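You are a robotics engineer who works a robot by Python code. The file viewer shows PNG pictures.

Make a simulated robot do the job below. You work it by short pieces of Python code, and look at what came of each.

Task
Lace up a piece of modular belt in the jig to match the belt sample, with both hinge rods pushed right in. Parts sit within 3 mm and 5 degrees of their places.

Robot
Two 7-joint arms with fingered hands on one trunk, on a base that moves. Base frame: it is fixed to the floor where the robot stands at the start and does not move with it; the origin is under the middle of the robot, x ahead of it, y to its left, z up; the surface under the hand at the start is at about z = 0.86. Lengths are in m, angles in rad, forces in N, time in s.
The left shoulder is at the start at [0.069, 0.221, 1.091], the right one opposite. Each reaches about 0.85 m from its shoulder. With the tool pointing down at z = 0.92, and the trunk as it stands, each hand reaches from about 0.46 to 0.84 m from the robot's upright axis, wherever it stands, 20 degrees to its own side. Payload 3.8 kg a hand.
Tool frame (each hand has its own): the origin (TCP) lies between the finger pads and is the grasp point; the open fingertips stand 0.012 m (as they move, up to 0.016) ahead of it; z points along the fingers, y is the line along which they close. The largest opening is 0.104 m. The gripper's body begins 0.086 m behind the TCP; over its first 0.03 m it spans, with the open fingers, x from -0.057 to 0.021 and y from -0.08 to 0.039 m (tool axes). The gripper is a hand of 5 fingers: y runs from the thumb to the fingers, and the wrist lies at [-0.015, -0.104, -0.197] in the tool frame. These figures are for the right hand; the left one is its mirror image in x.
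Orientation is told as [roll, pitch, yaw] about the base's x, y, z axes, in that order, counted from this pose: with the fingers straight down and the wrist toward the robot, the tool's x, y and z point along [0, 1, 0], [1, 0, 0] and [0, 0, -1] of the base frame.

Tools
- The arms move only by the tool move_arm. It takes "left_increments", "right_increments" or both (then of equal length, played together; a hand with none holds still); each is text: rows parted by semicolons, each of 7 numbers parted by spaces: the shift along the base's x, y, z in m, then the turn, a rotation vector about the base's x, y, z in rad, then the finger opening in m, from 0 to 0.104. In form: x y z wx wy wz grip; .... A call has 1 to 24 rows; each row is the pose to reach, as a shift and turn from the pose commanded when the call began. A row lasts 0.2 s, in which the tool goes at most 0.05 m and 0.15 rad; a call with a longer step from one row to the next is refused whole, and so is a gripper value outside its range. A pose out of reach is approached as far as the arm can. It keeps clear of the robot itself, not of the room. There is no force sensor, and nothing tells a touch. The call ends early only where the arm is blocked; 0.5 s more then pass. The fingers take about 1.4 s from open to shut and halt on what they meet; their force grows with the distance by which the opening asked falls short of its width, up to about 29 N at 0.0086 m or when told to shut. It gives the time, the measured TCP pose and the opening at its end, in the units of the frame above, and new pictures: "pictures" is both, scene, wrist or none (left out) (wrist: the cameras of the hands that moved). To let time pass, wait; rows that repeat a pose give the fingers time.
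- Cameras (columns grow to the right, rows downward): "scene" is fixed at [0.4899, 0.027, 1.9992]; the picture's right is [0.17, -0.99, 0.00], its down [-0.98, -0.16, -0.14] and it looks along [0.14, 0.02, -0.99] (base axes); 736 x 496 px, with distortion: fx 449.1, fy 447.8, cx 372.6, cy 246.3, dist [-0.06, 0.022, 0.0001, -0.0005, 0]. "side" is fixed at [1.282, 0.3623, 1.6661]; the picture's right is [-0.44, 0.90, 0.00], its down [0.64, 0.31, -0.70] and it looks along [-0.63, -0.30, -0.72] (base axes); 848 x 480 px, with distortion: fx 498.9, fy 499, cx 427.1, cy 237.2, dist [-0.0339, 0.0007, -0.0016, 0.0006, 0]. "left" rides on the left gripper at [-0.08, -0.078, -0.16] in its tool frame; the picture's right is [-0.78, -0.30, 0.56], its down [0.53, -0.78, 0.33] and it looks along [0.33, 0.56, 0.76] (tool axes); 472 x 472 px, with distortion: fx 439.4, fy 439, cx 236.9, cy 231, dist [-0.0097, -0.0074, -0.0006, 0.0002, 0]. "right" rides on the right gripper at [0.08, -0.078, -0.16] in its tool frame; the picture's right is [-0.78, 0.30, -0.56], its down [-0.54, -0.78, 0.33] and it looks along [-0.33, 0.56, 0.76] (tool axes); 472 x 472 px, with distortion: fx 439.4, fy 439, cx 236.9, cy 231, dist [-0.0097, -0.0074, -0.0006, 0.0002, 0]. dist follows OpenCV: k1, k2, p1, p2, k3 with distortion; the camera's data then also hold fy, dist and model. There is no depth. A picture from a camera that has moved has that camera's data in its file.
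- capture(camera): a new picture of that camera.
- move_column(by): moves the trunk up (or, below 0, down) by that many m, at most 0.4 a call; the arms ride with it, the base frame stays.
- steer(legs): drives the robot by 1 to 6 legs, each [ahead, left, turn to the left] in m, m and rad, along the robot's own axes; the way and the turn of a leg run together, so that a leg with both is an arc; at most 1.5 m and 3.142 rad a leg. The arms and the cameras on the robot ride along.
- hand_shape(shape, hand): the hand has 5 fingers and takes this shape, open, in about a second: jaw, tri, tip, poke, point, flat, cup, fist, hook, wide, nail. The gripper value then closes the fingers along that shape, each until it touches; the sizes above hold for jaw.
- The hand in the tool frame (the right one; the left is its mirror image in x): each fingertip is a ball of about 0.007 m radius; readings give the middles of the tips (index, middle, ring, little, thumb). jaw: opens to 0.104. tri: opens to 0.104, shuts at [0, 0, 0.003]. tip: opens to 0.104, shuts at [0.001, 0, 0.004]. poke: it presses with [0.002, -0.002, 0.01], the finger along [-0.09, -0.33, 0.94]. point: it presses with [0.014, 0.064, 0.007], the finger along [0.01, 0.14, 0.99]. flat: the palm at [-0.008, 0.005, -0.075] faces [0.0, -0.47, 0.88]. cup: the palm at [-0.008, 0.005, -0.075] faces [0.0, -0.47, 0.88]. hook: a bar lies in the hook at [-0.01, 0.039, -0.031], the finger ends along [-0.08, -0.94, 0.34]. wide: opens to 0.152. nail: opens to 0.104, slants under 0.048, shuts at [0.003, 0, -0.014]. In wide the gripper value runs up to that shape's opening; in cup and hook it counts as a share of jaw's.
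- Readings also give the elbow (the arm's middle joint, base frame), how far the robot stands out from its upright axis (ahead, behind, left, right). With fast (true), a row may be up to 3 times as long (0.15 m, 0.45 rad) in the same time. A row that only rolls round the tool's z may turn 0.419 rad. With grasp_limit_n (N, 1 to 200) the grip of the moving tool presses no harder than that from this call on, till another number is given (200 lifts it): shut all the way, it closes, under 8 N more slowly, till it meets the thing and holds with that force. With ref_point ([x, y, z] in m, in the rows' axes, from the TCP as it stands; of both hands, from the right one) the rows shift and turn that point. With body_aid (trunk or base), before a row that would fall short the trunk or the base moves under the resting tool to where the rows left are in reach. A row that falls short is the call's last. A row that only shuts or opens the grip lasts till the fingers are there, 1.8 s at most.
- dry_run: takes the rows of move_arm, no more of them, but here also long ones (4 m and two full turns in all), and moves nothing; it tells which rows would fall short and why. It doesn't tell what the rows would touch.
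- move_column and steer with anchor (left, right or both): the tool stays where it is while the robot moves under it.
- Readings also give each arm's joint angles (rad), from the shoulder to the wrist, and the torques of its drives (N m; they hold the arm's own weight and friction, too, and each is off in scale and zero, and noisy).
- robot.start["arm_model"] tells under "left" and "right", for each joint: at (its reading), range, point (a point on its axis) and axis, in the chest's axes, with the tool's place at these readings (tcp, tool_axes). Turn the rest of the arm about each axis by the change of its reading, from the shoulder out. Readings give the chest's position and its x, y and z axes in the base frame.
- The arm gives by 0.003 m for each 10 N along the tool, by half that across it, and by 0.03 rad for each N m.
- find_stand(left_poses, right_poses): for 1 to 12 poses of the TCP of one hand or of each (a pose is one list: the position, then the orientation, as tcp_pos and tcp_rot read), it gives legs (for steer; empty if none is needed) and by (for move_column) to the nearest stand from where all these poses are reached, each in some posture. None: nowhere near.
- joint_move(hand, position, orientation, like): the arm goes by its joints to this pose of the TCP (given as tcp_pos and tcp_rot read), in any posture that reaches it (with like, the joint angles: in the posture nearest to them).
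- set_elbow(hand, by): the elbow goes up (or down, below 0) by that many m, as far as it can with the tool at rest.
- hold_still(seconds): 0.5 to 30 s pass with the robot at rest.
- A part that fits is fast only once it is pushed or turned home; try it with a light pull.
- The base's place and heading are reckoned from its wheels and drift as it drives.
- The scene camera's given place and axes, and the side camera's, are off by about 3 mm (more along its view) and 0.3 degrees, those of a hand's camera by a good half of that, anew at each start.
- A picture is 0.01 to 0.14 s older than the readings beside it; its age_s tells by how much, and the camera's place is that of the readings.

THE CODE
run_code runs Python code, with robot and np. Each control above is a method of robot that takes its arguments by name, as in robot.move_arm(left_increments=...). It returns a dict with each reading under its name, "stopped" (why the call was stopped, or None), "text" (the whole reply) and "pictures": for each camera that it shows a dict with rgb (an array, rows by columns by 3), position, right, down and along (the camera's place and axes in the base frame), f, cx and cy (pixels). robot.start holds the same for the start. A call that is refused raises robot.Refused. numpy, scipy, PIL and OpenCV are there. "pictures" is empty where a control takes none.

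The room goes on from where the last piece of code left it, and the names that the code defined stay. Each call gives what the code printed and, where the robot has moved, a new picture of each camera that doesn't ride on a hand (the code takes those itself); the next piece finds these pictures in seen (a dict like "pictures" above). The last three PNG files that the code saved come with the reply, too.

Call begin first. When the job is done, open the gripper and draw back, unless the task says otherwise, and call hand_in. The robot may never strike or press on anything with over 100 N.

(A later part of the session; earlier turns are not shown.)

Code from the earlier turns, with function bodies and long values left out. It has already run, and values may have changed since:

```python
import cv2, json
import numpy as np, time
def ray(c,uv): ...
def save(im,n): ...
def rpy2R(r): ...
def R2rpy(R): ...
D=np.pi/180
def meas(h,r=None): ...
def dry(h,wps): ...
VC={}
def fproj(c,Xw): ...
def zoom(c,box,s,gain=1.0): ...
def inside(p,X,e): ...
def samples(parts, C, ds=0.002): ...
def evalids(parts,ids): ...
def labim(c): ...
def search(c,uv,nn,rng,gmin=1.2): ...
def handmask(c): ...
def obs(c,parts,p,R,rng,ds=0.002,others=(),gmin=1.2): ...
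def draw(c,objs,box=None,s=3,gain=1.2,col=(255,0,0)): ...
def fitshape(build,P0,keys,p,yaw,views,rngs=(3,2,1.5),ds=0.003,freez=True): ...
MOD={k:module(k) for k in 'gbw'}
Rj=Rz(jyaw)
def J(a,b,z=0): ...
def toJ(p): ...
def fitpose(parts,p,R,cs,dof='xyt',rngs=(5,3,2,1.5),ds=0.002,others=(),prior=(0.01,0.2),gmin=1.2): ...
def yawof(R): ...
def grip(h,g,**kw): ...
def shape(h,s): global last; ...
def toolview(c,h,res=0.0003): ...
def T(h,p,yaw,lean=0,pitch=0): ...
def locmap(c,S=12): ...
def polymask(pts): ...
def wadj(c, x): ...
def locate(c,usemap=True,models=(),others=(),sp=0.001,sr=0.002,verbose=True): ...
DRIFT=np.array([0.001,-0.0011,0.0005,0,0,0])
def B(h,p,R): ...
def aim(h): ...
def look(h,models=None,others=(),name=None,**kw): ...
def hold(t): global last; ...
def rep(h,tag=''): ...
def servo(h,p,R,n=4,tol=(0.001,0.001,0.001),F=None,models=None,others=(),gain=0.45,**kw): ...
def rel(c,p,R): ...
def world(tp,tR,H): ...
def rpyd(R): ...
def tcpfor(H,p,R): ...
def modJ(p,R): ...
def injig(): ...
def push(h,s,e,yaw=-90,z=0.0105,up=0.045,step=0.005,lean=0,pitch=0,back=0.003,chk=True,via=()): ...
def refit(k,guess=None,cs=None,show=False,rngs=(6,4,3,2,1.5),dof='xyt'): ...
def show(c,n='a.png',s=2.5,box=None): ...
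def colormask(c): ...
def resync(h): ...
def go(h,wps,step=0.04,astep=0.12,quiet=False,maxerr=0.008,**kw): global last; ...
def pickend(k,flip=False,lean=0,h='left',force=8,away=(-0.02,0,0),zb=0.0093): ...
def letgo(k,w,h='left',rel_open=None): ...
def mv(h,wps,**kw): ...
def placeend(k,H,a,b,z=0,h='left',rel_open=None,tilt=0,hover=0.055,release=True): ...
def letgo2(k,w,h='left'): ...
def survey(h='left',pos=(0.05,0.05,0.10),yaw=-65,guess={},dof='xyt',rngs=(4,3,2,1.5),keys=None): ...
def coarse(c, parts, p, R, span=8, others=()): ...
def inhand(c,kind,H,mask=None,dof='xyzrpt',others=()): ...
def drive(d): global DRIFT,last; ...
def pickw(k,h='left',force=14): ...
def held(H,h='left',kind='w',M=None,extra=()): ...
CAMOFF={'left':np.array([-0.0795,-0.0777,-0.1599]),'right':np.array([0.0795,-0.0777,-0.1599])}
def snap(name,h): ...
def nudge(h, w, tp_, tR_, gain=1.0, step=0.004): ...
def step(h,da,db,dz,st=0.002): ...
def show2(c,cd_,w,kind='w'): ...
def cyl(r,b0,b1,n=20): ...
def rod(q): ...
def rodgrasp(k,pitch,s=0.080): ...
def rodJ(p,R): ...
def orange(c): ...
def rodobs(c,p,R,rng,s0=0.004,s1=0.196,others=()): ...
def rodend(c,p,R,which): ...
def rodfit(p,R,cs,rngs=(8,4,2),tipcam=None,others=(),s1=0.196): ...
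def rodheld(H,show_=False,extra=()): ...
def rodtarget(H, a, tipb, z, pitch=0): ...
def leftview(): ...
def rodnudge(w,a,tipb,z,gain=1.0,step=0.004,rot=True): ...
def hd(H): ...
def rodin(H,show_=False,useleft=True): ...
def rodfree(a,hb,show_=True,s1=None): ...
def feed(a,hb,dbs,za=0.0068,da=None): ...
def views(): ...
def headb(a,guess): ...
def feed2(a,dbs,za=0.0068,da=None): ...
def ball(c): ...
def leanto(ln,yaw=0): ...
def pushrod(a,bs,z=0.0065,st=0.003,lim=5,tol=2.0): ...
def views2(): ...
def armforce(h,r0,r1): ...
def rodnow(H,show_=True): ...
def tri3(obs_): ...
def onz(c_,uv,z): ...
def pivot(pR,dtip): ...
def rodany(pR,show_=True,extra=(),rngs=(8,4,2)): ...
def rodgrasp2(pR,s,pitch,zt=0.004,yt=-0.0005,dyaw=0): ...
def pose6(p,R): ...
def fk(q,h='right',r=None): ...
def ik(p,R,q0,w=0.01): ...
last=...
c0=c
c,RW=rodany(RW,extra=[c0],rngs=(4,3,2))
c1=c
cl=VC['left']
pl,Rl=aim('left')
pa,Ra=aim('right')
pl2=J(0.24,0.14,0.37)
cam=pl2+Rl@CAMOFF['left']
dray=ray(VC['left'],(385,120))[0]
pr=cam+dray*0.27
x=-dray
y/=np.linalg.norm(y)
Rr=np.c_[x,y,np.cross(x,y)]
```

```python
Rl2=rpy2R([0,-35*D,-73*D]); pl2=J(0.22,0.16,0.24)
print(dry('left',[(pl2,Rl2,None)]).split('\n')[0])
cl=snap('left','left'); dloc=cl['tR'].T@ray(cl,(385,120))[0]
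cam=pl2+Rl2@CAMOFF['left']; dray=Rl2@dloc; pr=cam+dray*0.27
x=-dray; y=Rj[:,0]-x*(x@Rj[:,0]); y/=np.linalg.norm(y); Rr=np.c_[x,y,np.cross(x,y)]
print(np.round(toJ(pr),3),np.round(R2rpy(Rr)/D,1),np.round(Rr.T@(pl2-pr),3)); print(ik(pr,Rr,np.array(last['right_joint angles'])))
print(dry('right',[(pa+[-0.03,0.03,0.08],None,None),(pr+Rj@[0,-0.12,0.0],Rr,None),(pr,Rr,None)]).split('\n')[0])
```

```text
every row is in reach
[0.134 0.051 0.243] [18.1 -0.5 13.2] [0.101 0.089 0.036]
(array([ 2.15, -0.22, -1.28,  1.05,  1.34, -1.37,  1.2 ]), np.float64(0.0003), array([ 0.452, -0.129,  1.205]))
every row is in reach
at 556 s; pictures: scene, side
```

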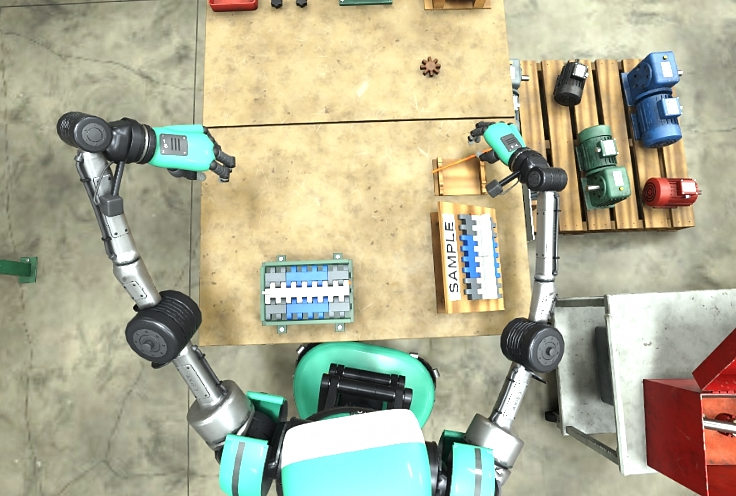

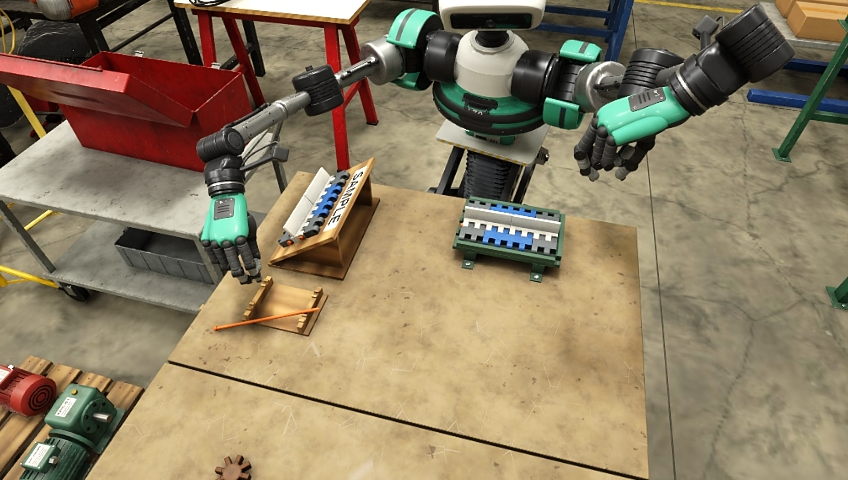

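```python
mv('left',[(pl2,Rl2,None)]); print(last['left_elbow'])
mv('right',[(pa+[-0.03,0.03,0.08],None,None),(pr+Rj@[0,-0.12,0.0],Rr,0.006)]); print(last['right_elbow'])
assert last['right_elbow'][2]>1.08
mv('right',[(pr,Rr,None)]); print(last['right_elbow'])
cl=snap('left','left'); save(zoom(cl,(0,0,472,472),2,1.4),'a.png')
```

```text
left p [0.6938 0.3926 1.1388] rpy° [  0.2 -35.  -73.1] err mm [2.4 6.8 0.1] ° [ 0.09 -0.12 -0.01] open 0.0236 q [1.963, 1.04, -1.309, 0.737, 2.597, -1.71, -1.244] t 558.2
[0.3692, 0.4562, 1.1326]
right p [0.6549 0.145  1.1437] rpy° [18.2 -0.7 13.2] err mm [1.8 1.6 3.3] ° [ 0.25 -0.24 -0.12] open 0.0063 q [2.058, 0.147, -1.246, 1.393, 1.349, -1.407, 1.157] t 561.2
[0.4725, -0.2374, 1.1937]
right p [0.6276 0.262  1.1407] rpy° [18.3 -0.3 13.2] err mm [-1.   1.2  0.3] ° [ 0.2   0.22 -0.12] open 0.0063 q [2.264, -0.197, -1.438, 1.054, 1.52, -1.274, 1.22] t 563.0
[0.4394, -0.1337, 1.2308]
at 563 s; pictures: scene, side, a.png
```

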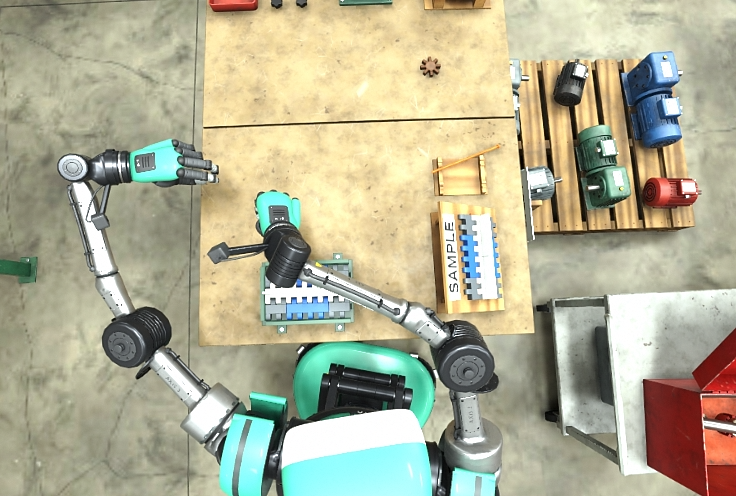

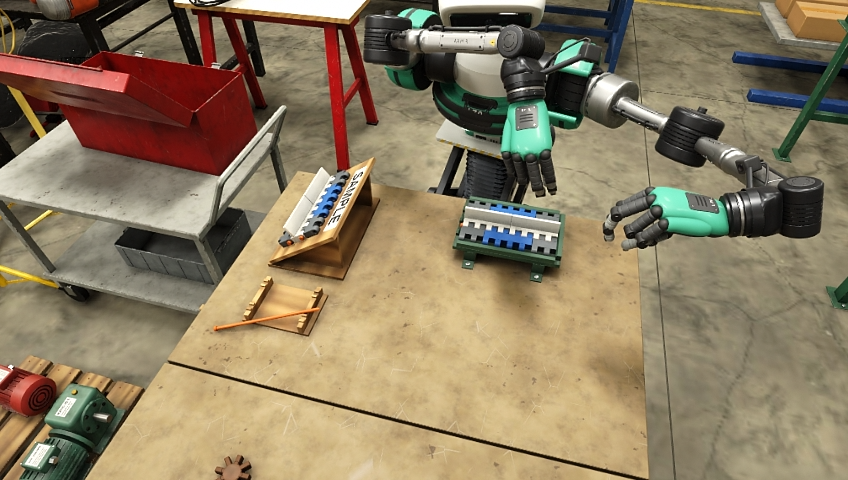

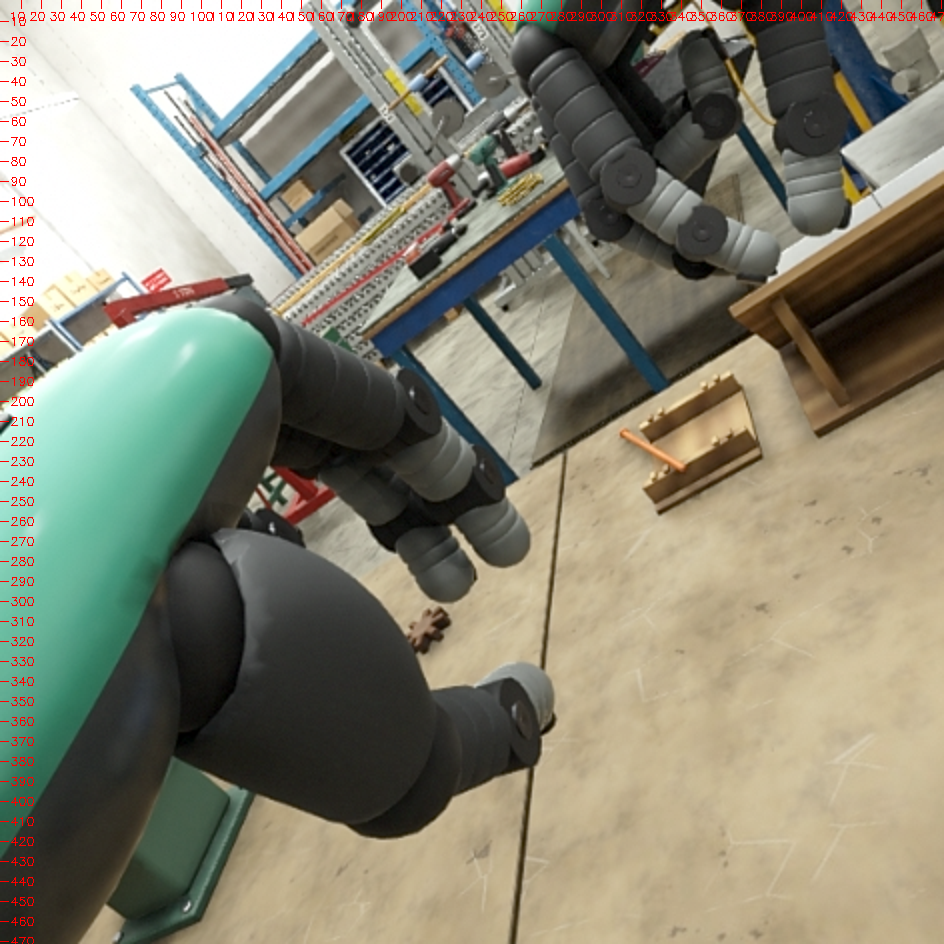

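```python
def edgeon(lbl,x0=0.005,s=7,yr=(-0.04,0.05),zr=(-0.055,0.02)):
    cl=snap('left','left'); p,R=meas('right'); p=p+DRIFT[:3]
    ys=np.arange(yr[0],yr[1],0.001/s); zs=np.arange(zr[0],zr[1],0.001/s); Y,Z=np.meshgrid(ys,zs)
    uv=fproj(cl,p+np.c_[np.full(Y.size,x0),Y.ravel(),Z.ravel()]@R.T).astype(np.float32)
    im=cv2.remap(np.clip(255*(cl['rgb']/255.)**(1/1.5),0,255).astype(np.uint8),uv[:,0].reshape(Y.shape),uv[:,1].reshape(Y.shape),cv2.INTER_CUBIC)
    P_=lambda y,z:(int((y-yr[0])*1000*s),int((z-zr[0])*1000*s))
    for y in np.arange(-0.03,0.05,0.01):
        for z in np.arange(-0.05,0.02,0.01): cv2.circle(im,P_(y,z),1,(255,0,0),-1)
    cv2.drawMarker(im,P_(0,0),(255,0,0),0,12)
    for i in (0,1,4): t=last['right_fingertips'][i]; cv2.circle(im,P_(t[1],t[2]),2,(0,200,0),-1)
    cv2.putText(im,lbl+' %.1f'%(last['right_opening']*1000),(5,im.shape[0]-8),0,0.7,(255,0,0),2); print(lbl,np.round(np.array(last['right_fingertips'])*1000,1).tolist()); return im
ims=[edgeon('tri')]
for sh in ('jaw','tip'):
    shape('right',sh); grip('right',0.006); ims.append(edgeon(sh))
shape('right','nail')
for g in (0.016,0.006,0.0):
    grip('right',g); ims.append(edgeon('nail'))
save(np.vstack([np.hstack(ims[:3]),np.hstack(ims[3:])]),'a.png')
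```

```text
tri [[9.2, 9.9, 3.7], [-9.1, 10.0, 3.5], [-26.3, -6.9, -55.0], [-36.6, -8.2, -61.5], [0.1, -11.6, 2.9]]
jaw [[6.0, 9.8, 4.1], [-11.0, 9.3, 3.1], [-27.9, 11.6, 0.2], [-42.9, 11.9, -12.1], [-0.4, -10.8, 2.8]]
tip [[1.8, 8.9, 4.2], [-9.1, -4.0, -46.3], [-24.7, -7.7, -54.4], [-36.1, -7.6, -62.1], [0.8, -9.5, 3.0]]
nail [[2.9, 15.6, -14.9], [-8.5, -3.6, -46.9], [-24.7, -7.7, -54.4], [-36.1, -7.6, -62.1], [3.1, -15.4, -15.1]]
nail [[3.4, 9.2, -14.1], [-8.8, -3.8, -47.8], [-25.0, -6.5, -55.7], [-36.6, -7.8, -63.3], [3.1, -11.6, -15.4]]
nail [[4.4, 4.6, -14.1], [-8.6, -3.8, -48.9], [-25.2, -6.8, -57.0], [-36.6, -7.8, -63.3], [3.3, -7.1, -16.0]]
at 577 s; pictures: scene, side, a.png
```

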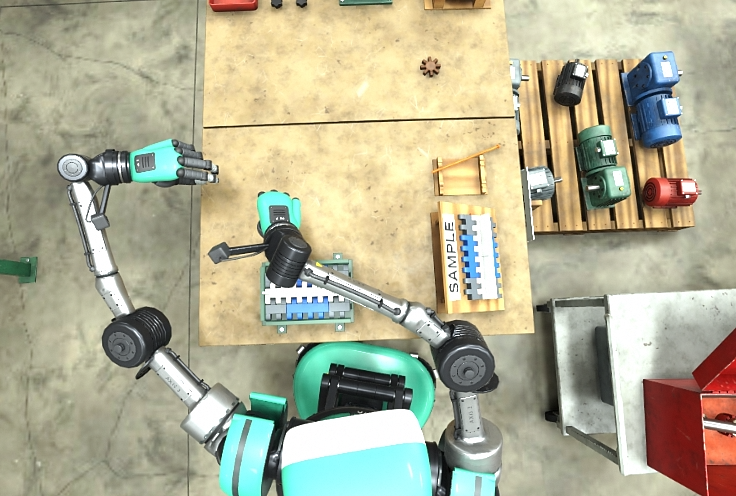

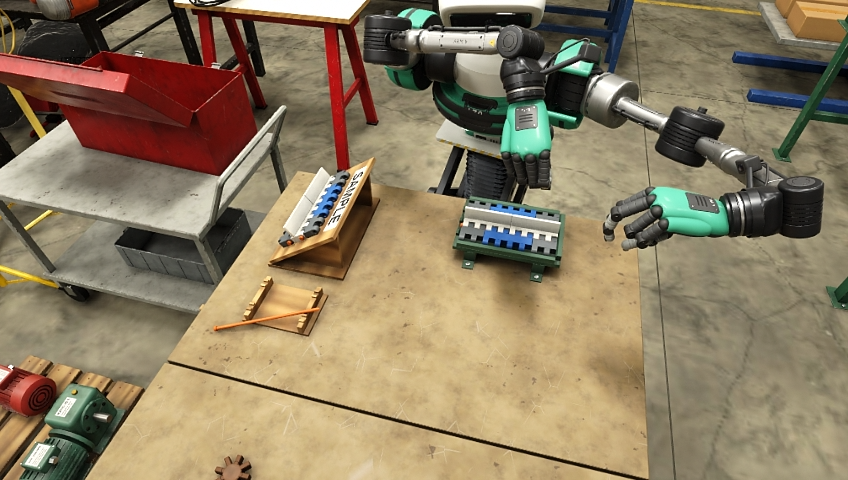

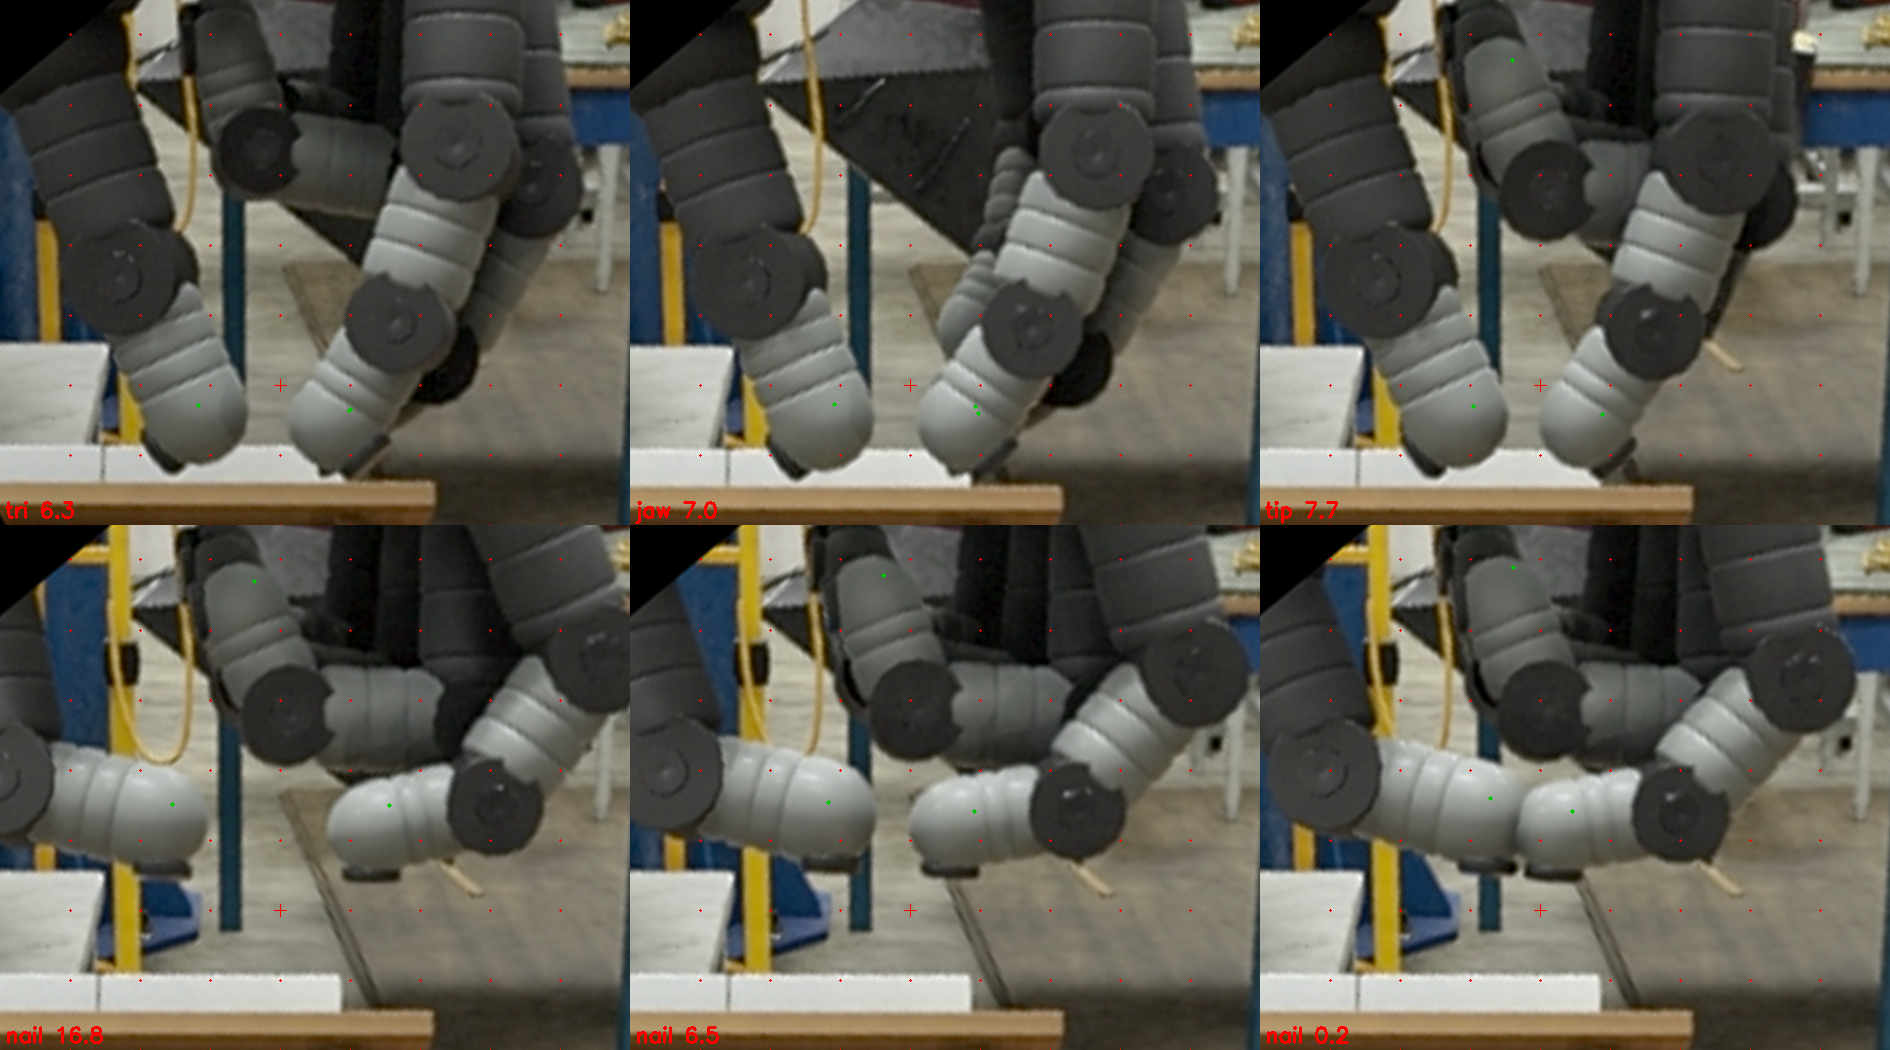

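```python
grip('right',0.016)
NG=np.array([0.0033,-0.001,-0.0095])
def rodgrasp3(pR,s,pitch,g=NG,dyaw=0):
    p_,R_=rodgrasp2(pR,s,pitch,zt=0,yt=0,dyaw=dyaw); return p_-R_@g,R_
for pt in (-15,-17,-19,-21):
    p_,R_=rodgrasp3(RW,0.102,pt); qq,e,el=ik(p_,R_,np.array([1.55,0.28,-1.03,0.48,1.65,-0.85,-0.6])); print(pt,qq,e,np.round(fk(qq)[2][3:],3).tolist(),'cam',np.round(p_+R_@CAMOFF['right'],3))
p_,R_=rodgrasp3(RW,0.102,-18)
mv('right',[(pr+Rj@[0.02,-0.15,0.0],Rr,None),(p_+[-0.02,0,0.16],R_,None)]); print(last['right_elbow'])
for pt in (-15,-17,-19,-21):
    p_,R_=rodgrasp3(RW,0.102,pt); print(pt,dry('right',[(p_+[0,0,0.10],R_,None),(p_+[0,0,0.04],R_,None),(p_,R_,None)]).split('\n')[0][:250])
```

```text
-15 [ 1.61  0.15 -0.98  0.19  1.7  -0.85 -0.81] 0.0179 [[0.486, -0.241, 1.063], [0.59, -0.265, 1.041], [0.813, -0.264, 1.028], [0.847, -0.237, 0.994]] cam [ 0.792 -0.164  1.012]
-17 [ 1.58  0.18 -0.97  0.26  1.71 -0.84 -0.8 ] 0.0009 [[0.484, -0.25, 1.055], [0.589, -0.271, 1.033], [0.812, -0.264, 1.023], [0.846, -0.236, 0.99]] cam [ 0.788 -0.166  1.008]
-19 [ 1.52  0.26 -0.97  0.42  1.7  -0.8  -0.73] 0.0001 [[0.478, -0.273, 1.038], [0.585, -0.289, 1.02], [0.807, -0.27, 1.015], [0.842, -0.241, 0.985]] cam [ 0.785 -0.167  1.004]
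-21 [ 1.49  0.3  -0.96  0.5   1.7  -0.76 -0.71] 0.0 [[0.474, -0.285, 1.031], [0.581, -0.297, 1.014], [0.803, -0.273, 1.013], [0.84, -0.244, 0.985]] cam [ 0.781 -0.169  0.999]
right p [ 0.9032 -0.1479  1.0274] rpy° [  8.6 -17.5  31. ] err mm [1.6 1.7 0.4] ° [ 0.09  0.38 -0.07] open 0.0163 q [1.794, 0.428, -1.255, 0.7, 1.787, -0.932, -0.374] t 580.8
[0.4699, -0.3197, 1.1156]
-15 right hand would fall short: row 3 (row 3: the arm is stretched; short by 0.041 m and 0.0 rad; the last pose is in reach with the trunk moved by -0.15 m; with body_aid the robot looks for a place from which the rows are in reach)
-17 right hand would fall short: row 3 (row 3: the arm is stretched; short by 0.01 m and 0.0 rad; another posture of the arm reaches the last pose; with body_aid the robot looks for a place from which the rows are in reach)
-19 every row is in reach
-21 every row is in reach
at 581 s; pictures: scene, side
```

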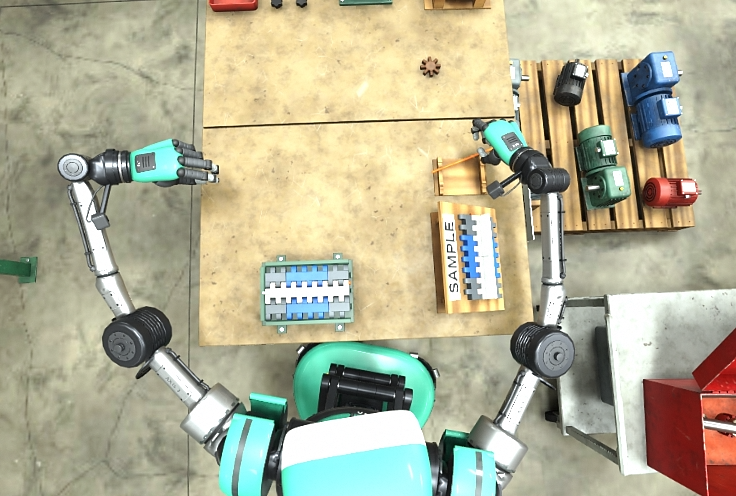

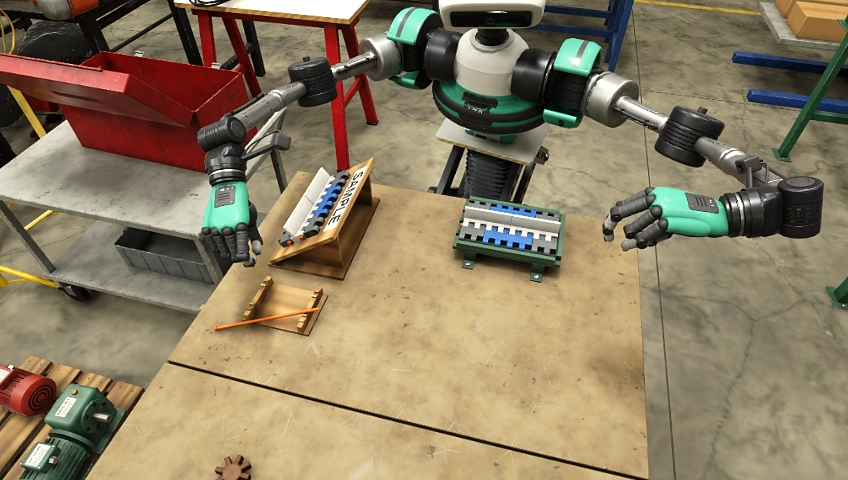

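```python
for s,pt in ((0.088,-14),(0.088,-15),(0.088,-16),(0.088,-17)):
    p_,R_=rodgrasp3(RW,s,pt); print(s,pt,'knuckle bottom',round(toJ(p_+R_@[0.003,-0.04,-0.0205])[2]*1000-8.5,1),dry('right',[(p_+[0,0,0.10],R_,None),(p_+[0,0,0.04],R_,None),(p_+R_@[0,0.002,0.002],R_,None)]).split('\n')[0][:150])
p_,R_=rodgrasp3(RW,0.088,-16)
c=servo('right',p_+[0,0,0.07],R_,n=1,F=R_,models=[(MOD['r'],)+RW],step=0.03); print(last['right_elbow'])
c=servo('right',p_-R_[:,2]*0.025,R_,n=3,F=R_,models=[(MOD['r'],)+RW],step=0.015); print(last['right_elbow'])
c,RW2=rodany(RW,extra=[c0,c1],rngs=(3,2)); c2=c
```

```text
0.088 -14 knuckle bottom -27.1 right hand would fall short: row 3 (row 3: the arm is stretched; short by 0.009 m and 0.0 rad; another posture of the arm reaches the last pose; with 
0.088 -15 knuckle bottom -27.8 every row is in reach
0.088 -16 knuckle bottom -28.5 every row is in reach
0.088 -17 knuckle bottom -29.2 every row is in reach
 servo right err mm [-2.13  0.59  1.71] ° [-0.    0.13  0.22] corr [ 0.5 -0.3 -0.3]
[0.4804, -0.2817, 1.0798]
 servo right err mm [ 1.29 -2.33  1.42] ° [-0.13 -0.03  0.33] corr [-0.1  0.2 -0.5]
 servo right err mm [ 1.71 -2.14  0.98] ° [-0.1   0.    0.33] corr [-0.3  0.2 -0.3]
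 servo right err mm [ 0.23  0.02 -0.52] ° [ 0.03  0.15 -0.17] corr [0.1 0.7 0.5]
[0.476, -0.2925, 1.0602]
tip [ 295.6 -320.    -7.7] head [ 370.3 -505.3  -35.9] yaw 21.98 rise 8.05 ([44, 69, 8, 52, 57], 0.31, np.float64(-3.6)) tcp [ 326.5 -403.8   -5.2]
   inhand dir° [0.19 0.14] axis [ 0.  -1.6 15.2] tip x 88.1 hand rpy [  8.45 -15.88  31.68] cmd [  8.06 -15.78  31.87]
at 584 s; pictures: scene, side, a.png
```

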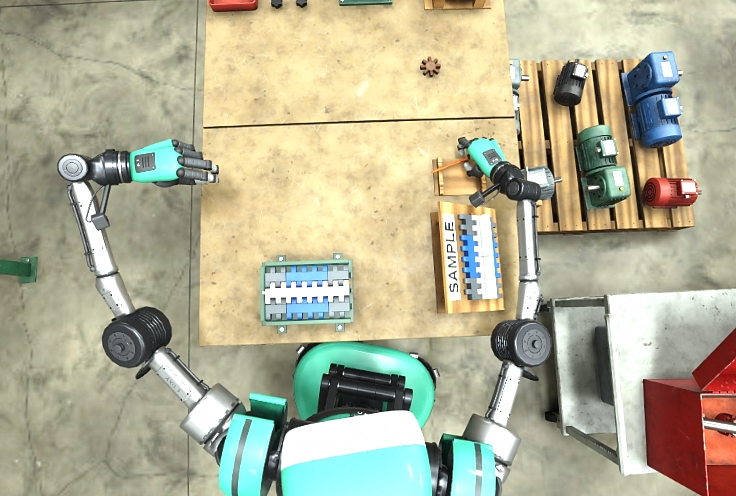

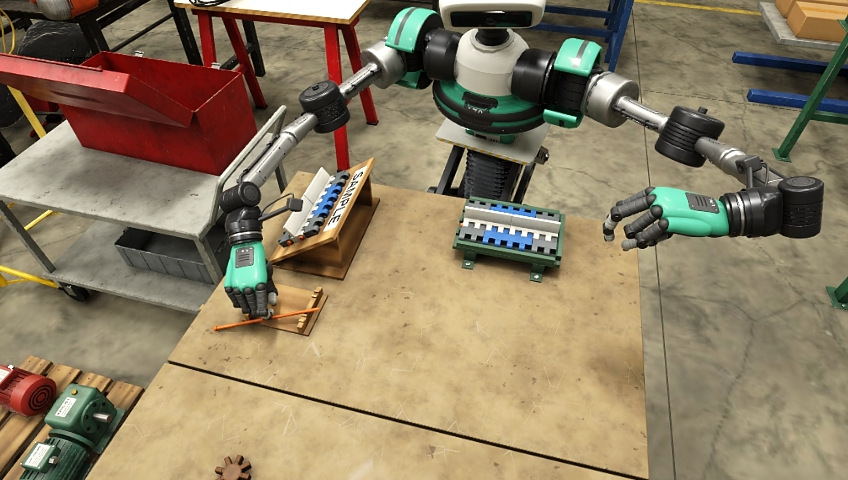

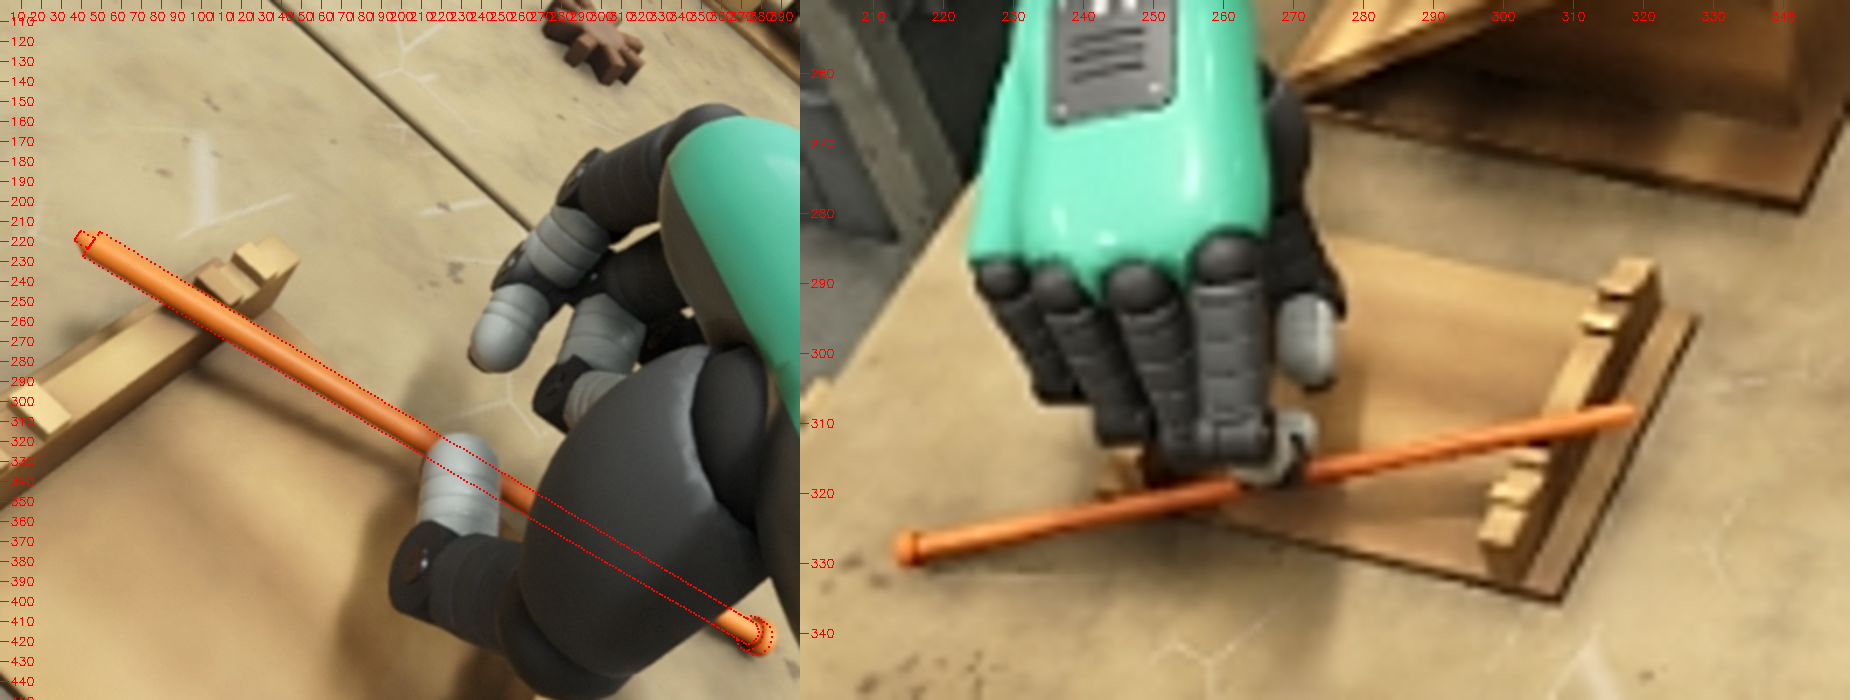

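```python
c=servo('right',p_,R_,n=5,F=R_,tol=(0.002,0.001,0.0007),models=[(MOD['r'],)+RW],step=0.006); print(last['right_elbow'])
hd(rel(c,*RW))
c,RW2=rodany(RW2,extra=[c0,c1,c2],rngs=(3,2))
save(zoom(VC['d'],(190,90,400,350),3.6),'b.png')
```

```text
servo right err mm [-0.83 -1.04 -1.32] ° [-0.01  0.17 -0.2 ] corr [-1.  -0.4 -0.6]
 servo right err mm [ 0.11 -0.77 -0.88] ° [ 0.02  0.12 -0.18] corr [-0.4 -0.2  0.5]
 servo right err mm [ 0.19 -0.21 -0.96] ° [-0.    0.14 -0.17] corr [-0.3 -0.2  0.3]
 servo right err mm [-0.26  0.88 -0.38] ° [ 0.15 -0.43  0.2 ] corr [-0.9  0.3 -0.1]
[0.4803, -0.2702, 1.0494]
   inhand dir° [-0.2  -0.43] axis [ 0.  -1.9 -9.1] tip x 91.5 hand rpy [  7.88 -15.66  31.16] cmd [  7.94 -15.75  31.61]
tip [ 295.7 -320.    -7.5] head [ 370.1 -505.4  -35.7] yaw 21.87 rise 8.03 ([47, 59, 6, 52, 64, 45], 0.42, np.float64(-0.0)) tcp [ 332.6 -398.4  -28.5]
   inhand dir° [-0.06 -0.37] axis [ 0.  -2.5 -9.8] tip x 88.6 hand rpy [  7.98 -15.61  31.35] cmd [  7.94 -15.75  31.61]
at 587 s; pictures: scene, side, a.png, b.png
```

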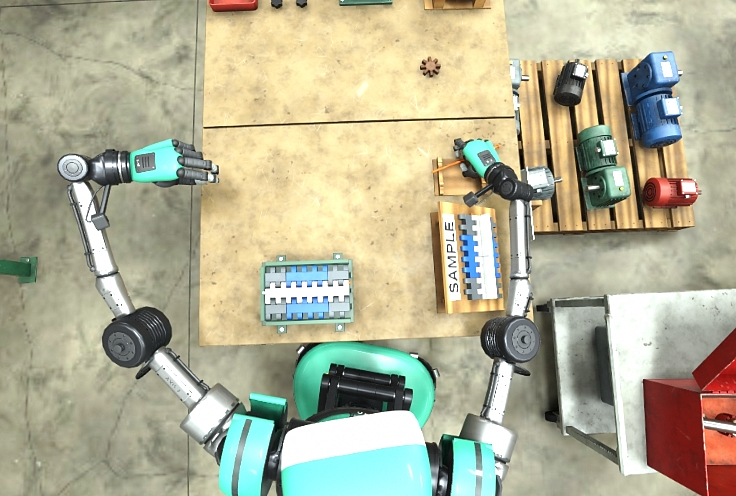

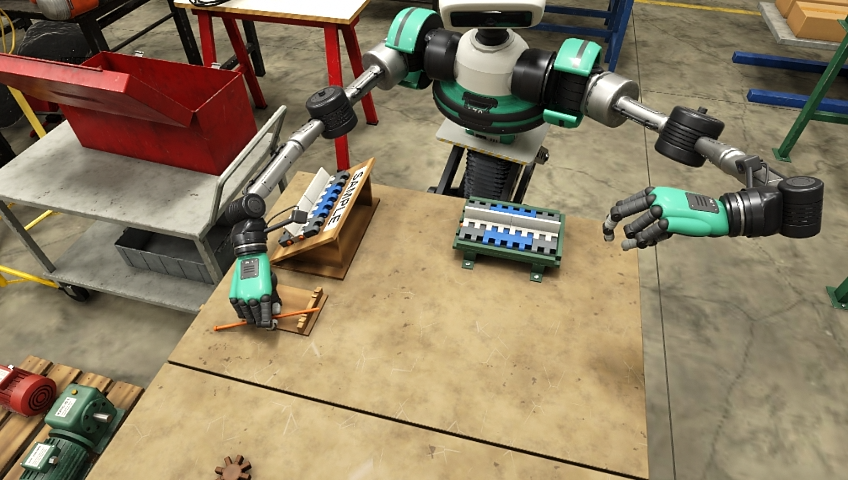

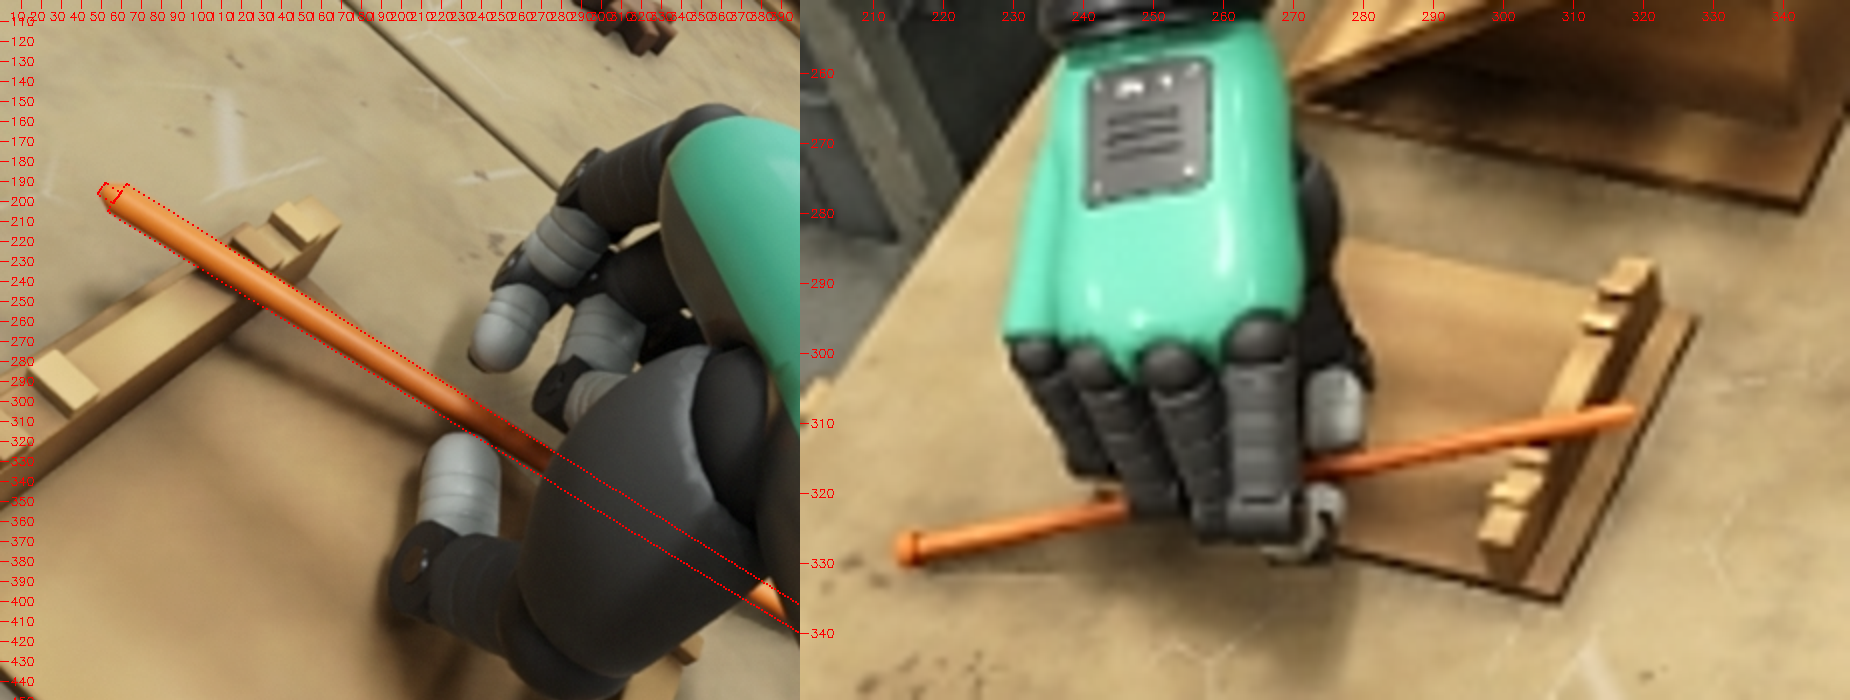

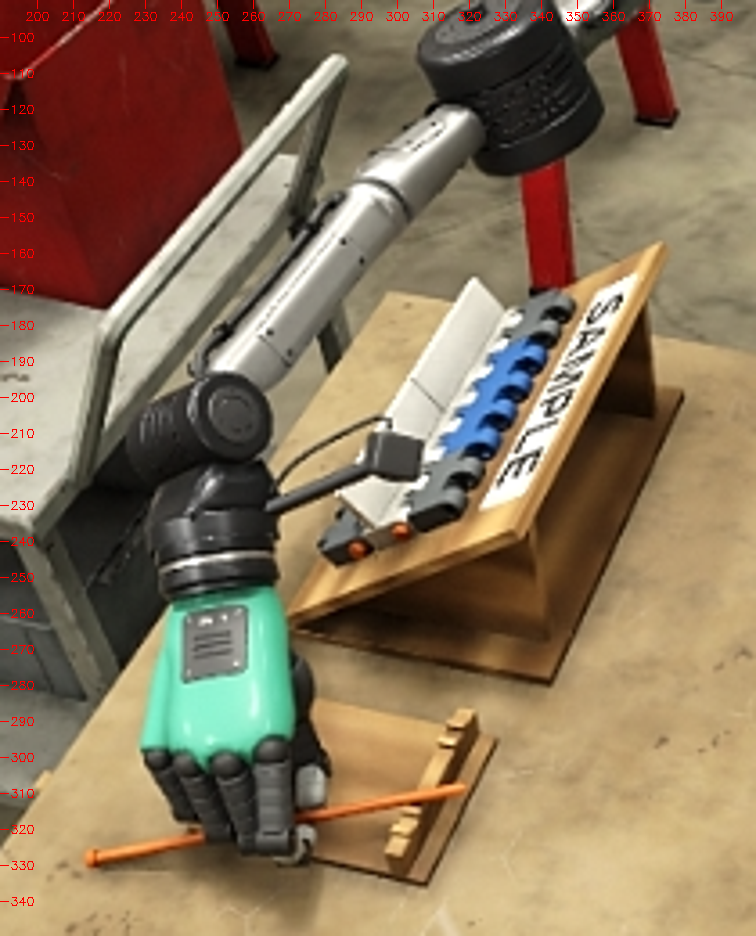

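```python
H=rel(c,*RW2)
r=grip('right',0.0,grasp_limit_n=5); c,H=rodnow(H,False)
hold(2.5); c,H=rodnow(H)
```

```text
tip [ 290.3 -322.6   -7.7] head [ 379.5 -501.4  -35.9] yaw 26.54 rise 8.01 ([31, 60], 0.23, np.float64(0.4)) 0.0022 [[4.2, 5.7, -14.4], [-7.7, -4.0, -50.9], [1.7, -10.5, -15.6]]
   inhand dir° [-4.51 -1.67] axis [ 0.  -1.5 -9.5] tip x 88.3 hand rpy [  7.96 -15.64  31.35] cmd [  7.94 -15.75  31.61]
tip [ 287.  -324.1   -7.8] head [ 383.8 -498.9  -35.8] yaw 28.98 rise 7.99 ([29, 60], 0.21, np.float64(0.3)) 0.002 [[5.0, 4.3, -14.3], [-7.8, -3.3, -57.1], [1.7, -10.5, -15.6]]
   inhand dir° [-6.82 -2.33] axis [ 0.  -1.3 -9.3] tip x 88.1 hand rpy [  7.95 -15.63  31.35] cmd [  7.94 -15.75  31.61]
at 591 s; pictures: scene, side, a.png
```

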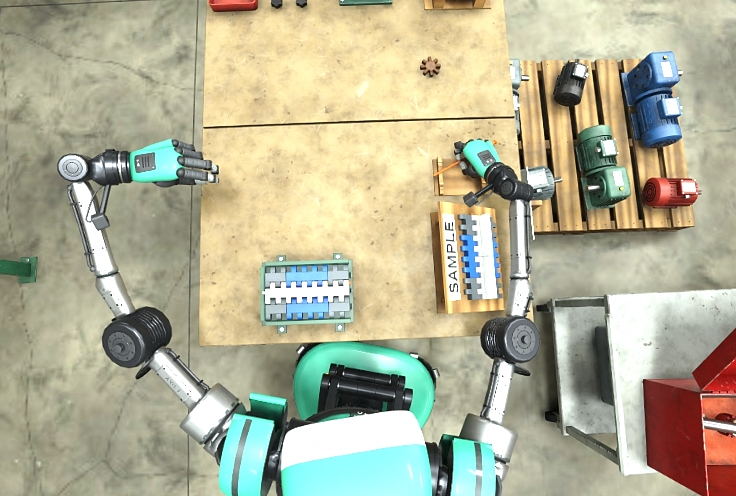

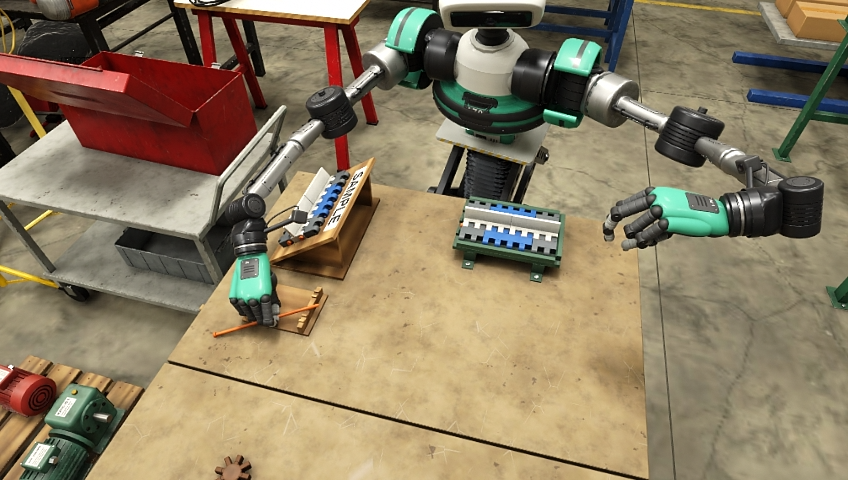

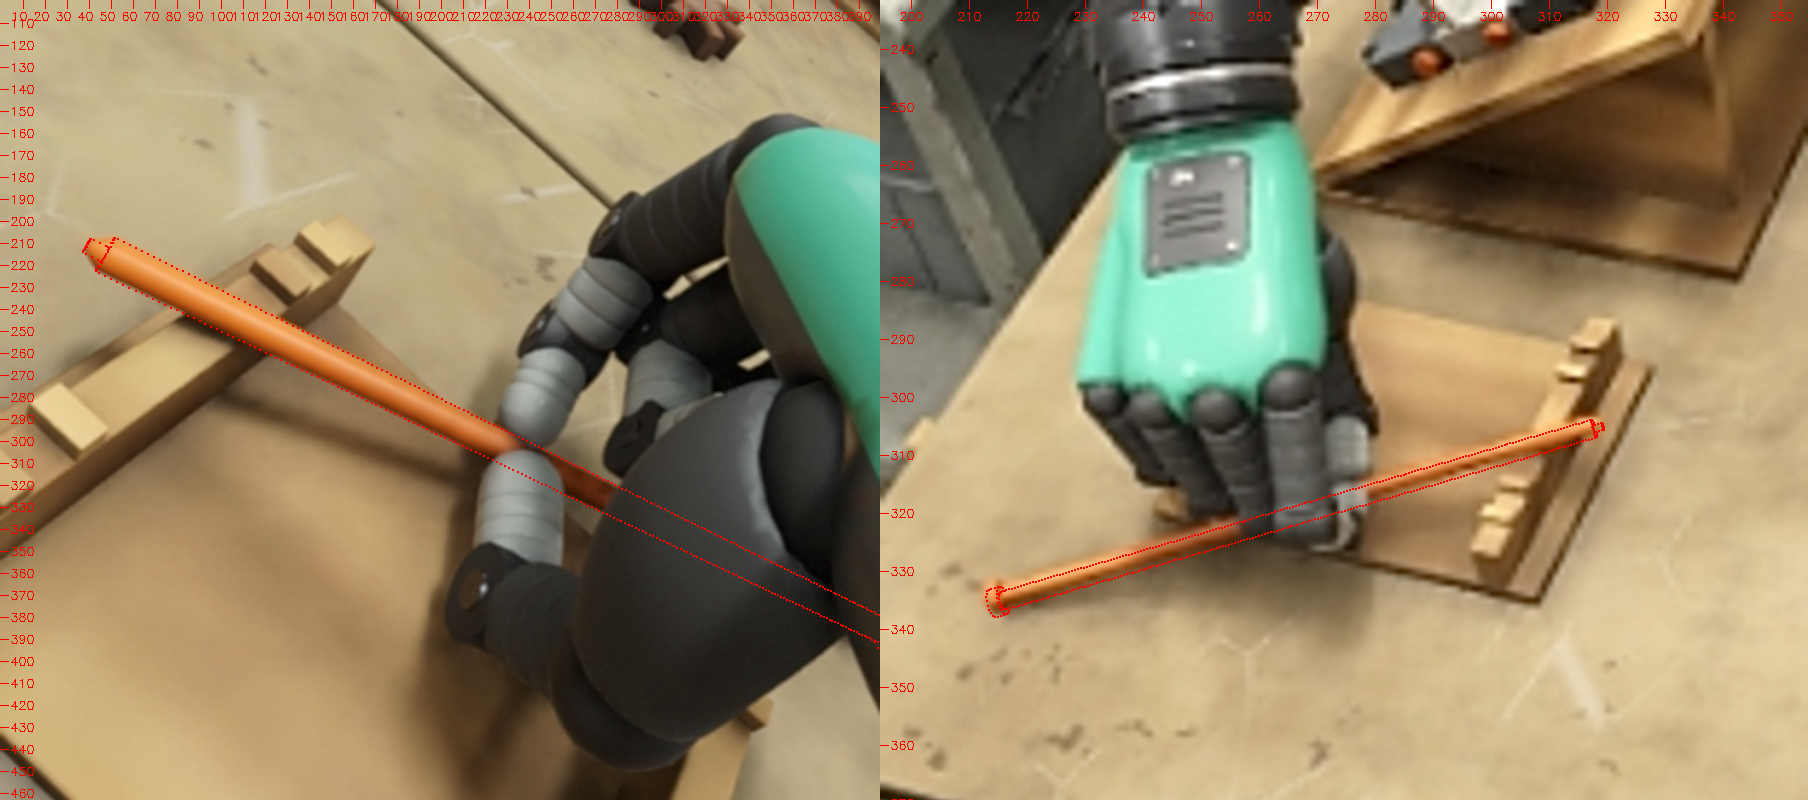

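```python
step('right',0,0,4,0.002); c,H=rodnow(H,False)
hold(1.5); c,H=rodnow(H)
```

```text
tip [ 291.9 -322.4   -3.5] head [ 379.7 -501.2  -35.8] yaw 26.16 rise 9.23 ([34, 57], 0.16, np.float64(0.1)) 0.0008 [[4.0, 6.3, -12.7], [-7.8, -3.3, -57.1], [3.3, -10.3, -15.1]]
   inhand dir° [-3.81 -2.7 ] axis [ 0.  -1.2 -8.4] tip x 88.5 hand rpy [  7.99 -15.64  31.33] cmd [  7.94 -15.75  31.61]
tip [ 292.  -322.    -3.3] head [ 379.3 -501.   -35.9] yaw 26.01 rise 9.30 ([38, 60], 0.17, np.float64(-0.0)) 0.0008 [[4.0, 6.3, -12.7], [-7.8, -3.3, -57.1], [3.3, -10.3, -15.1]]
   inhand dir° [-3.62 -2.75] axis [ 0.  -1.2 -8.5] tip x 88.5 hand rpy [  7.95 -15.65  31.36] cmd [  7.94 -15.75  31.61]
at 593 s; pictures: scene, side, a.png
```

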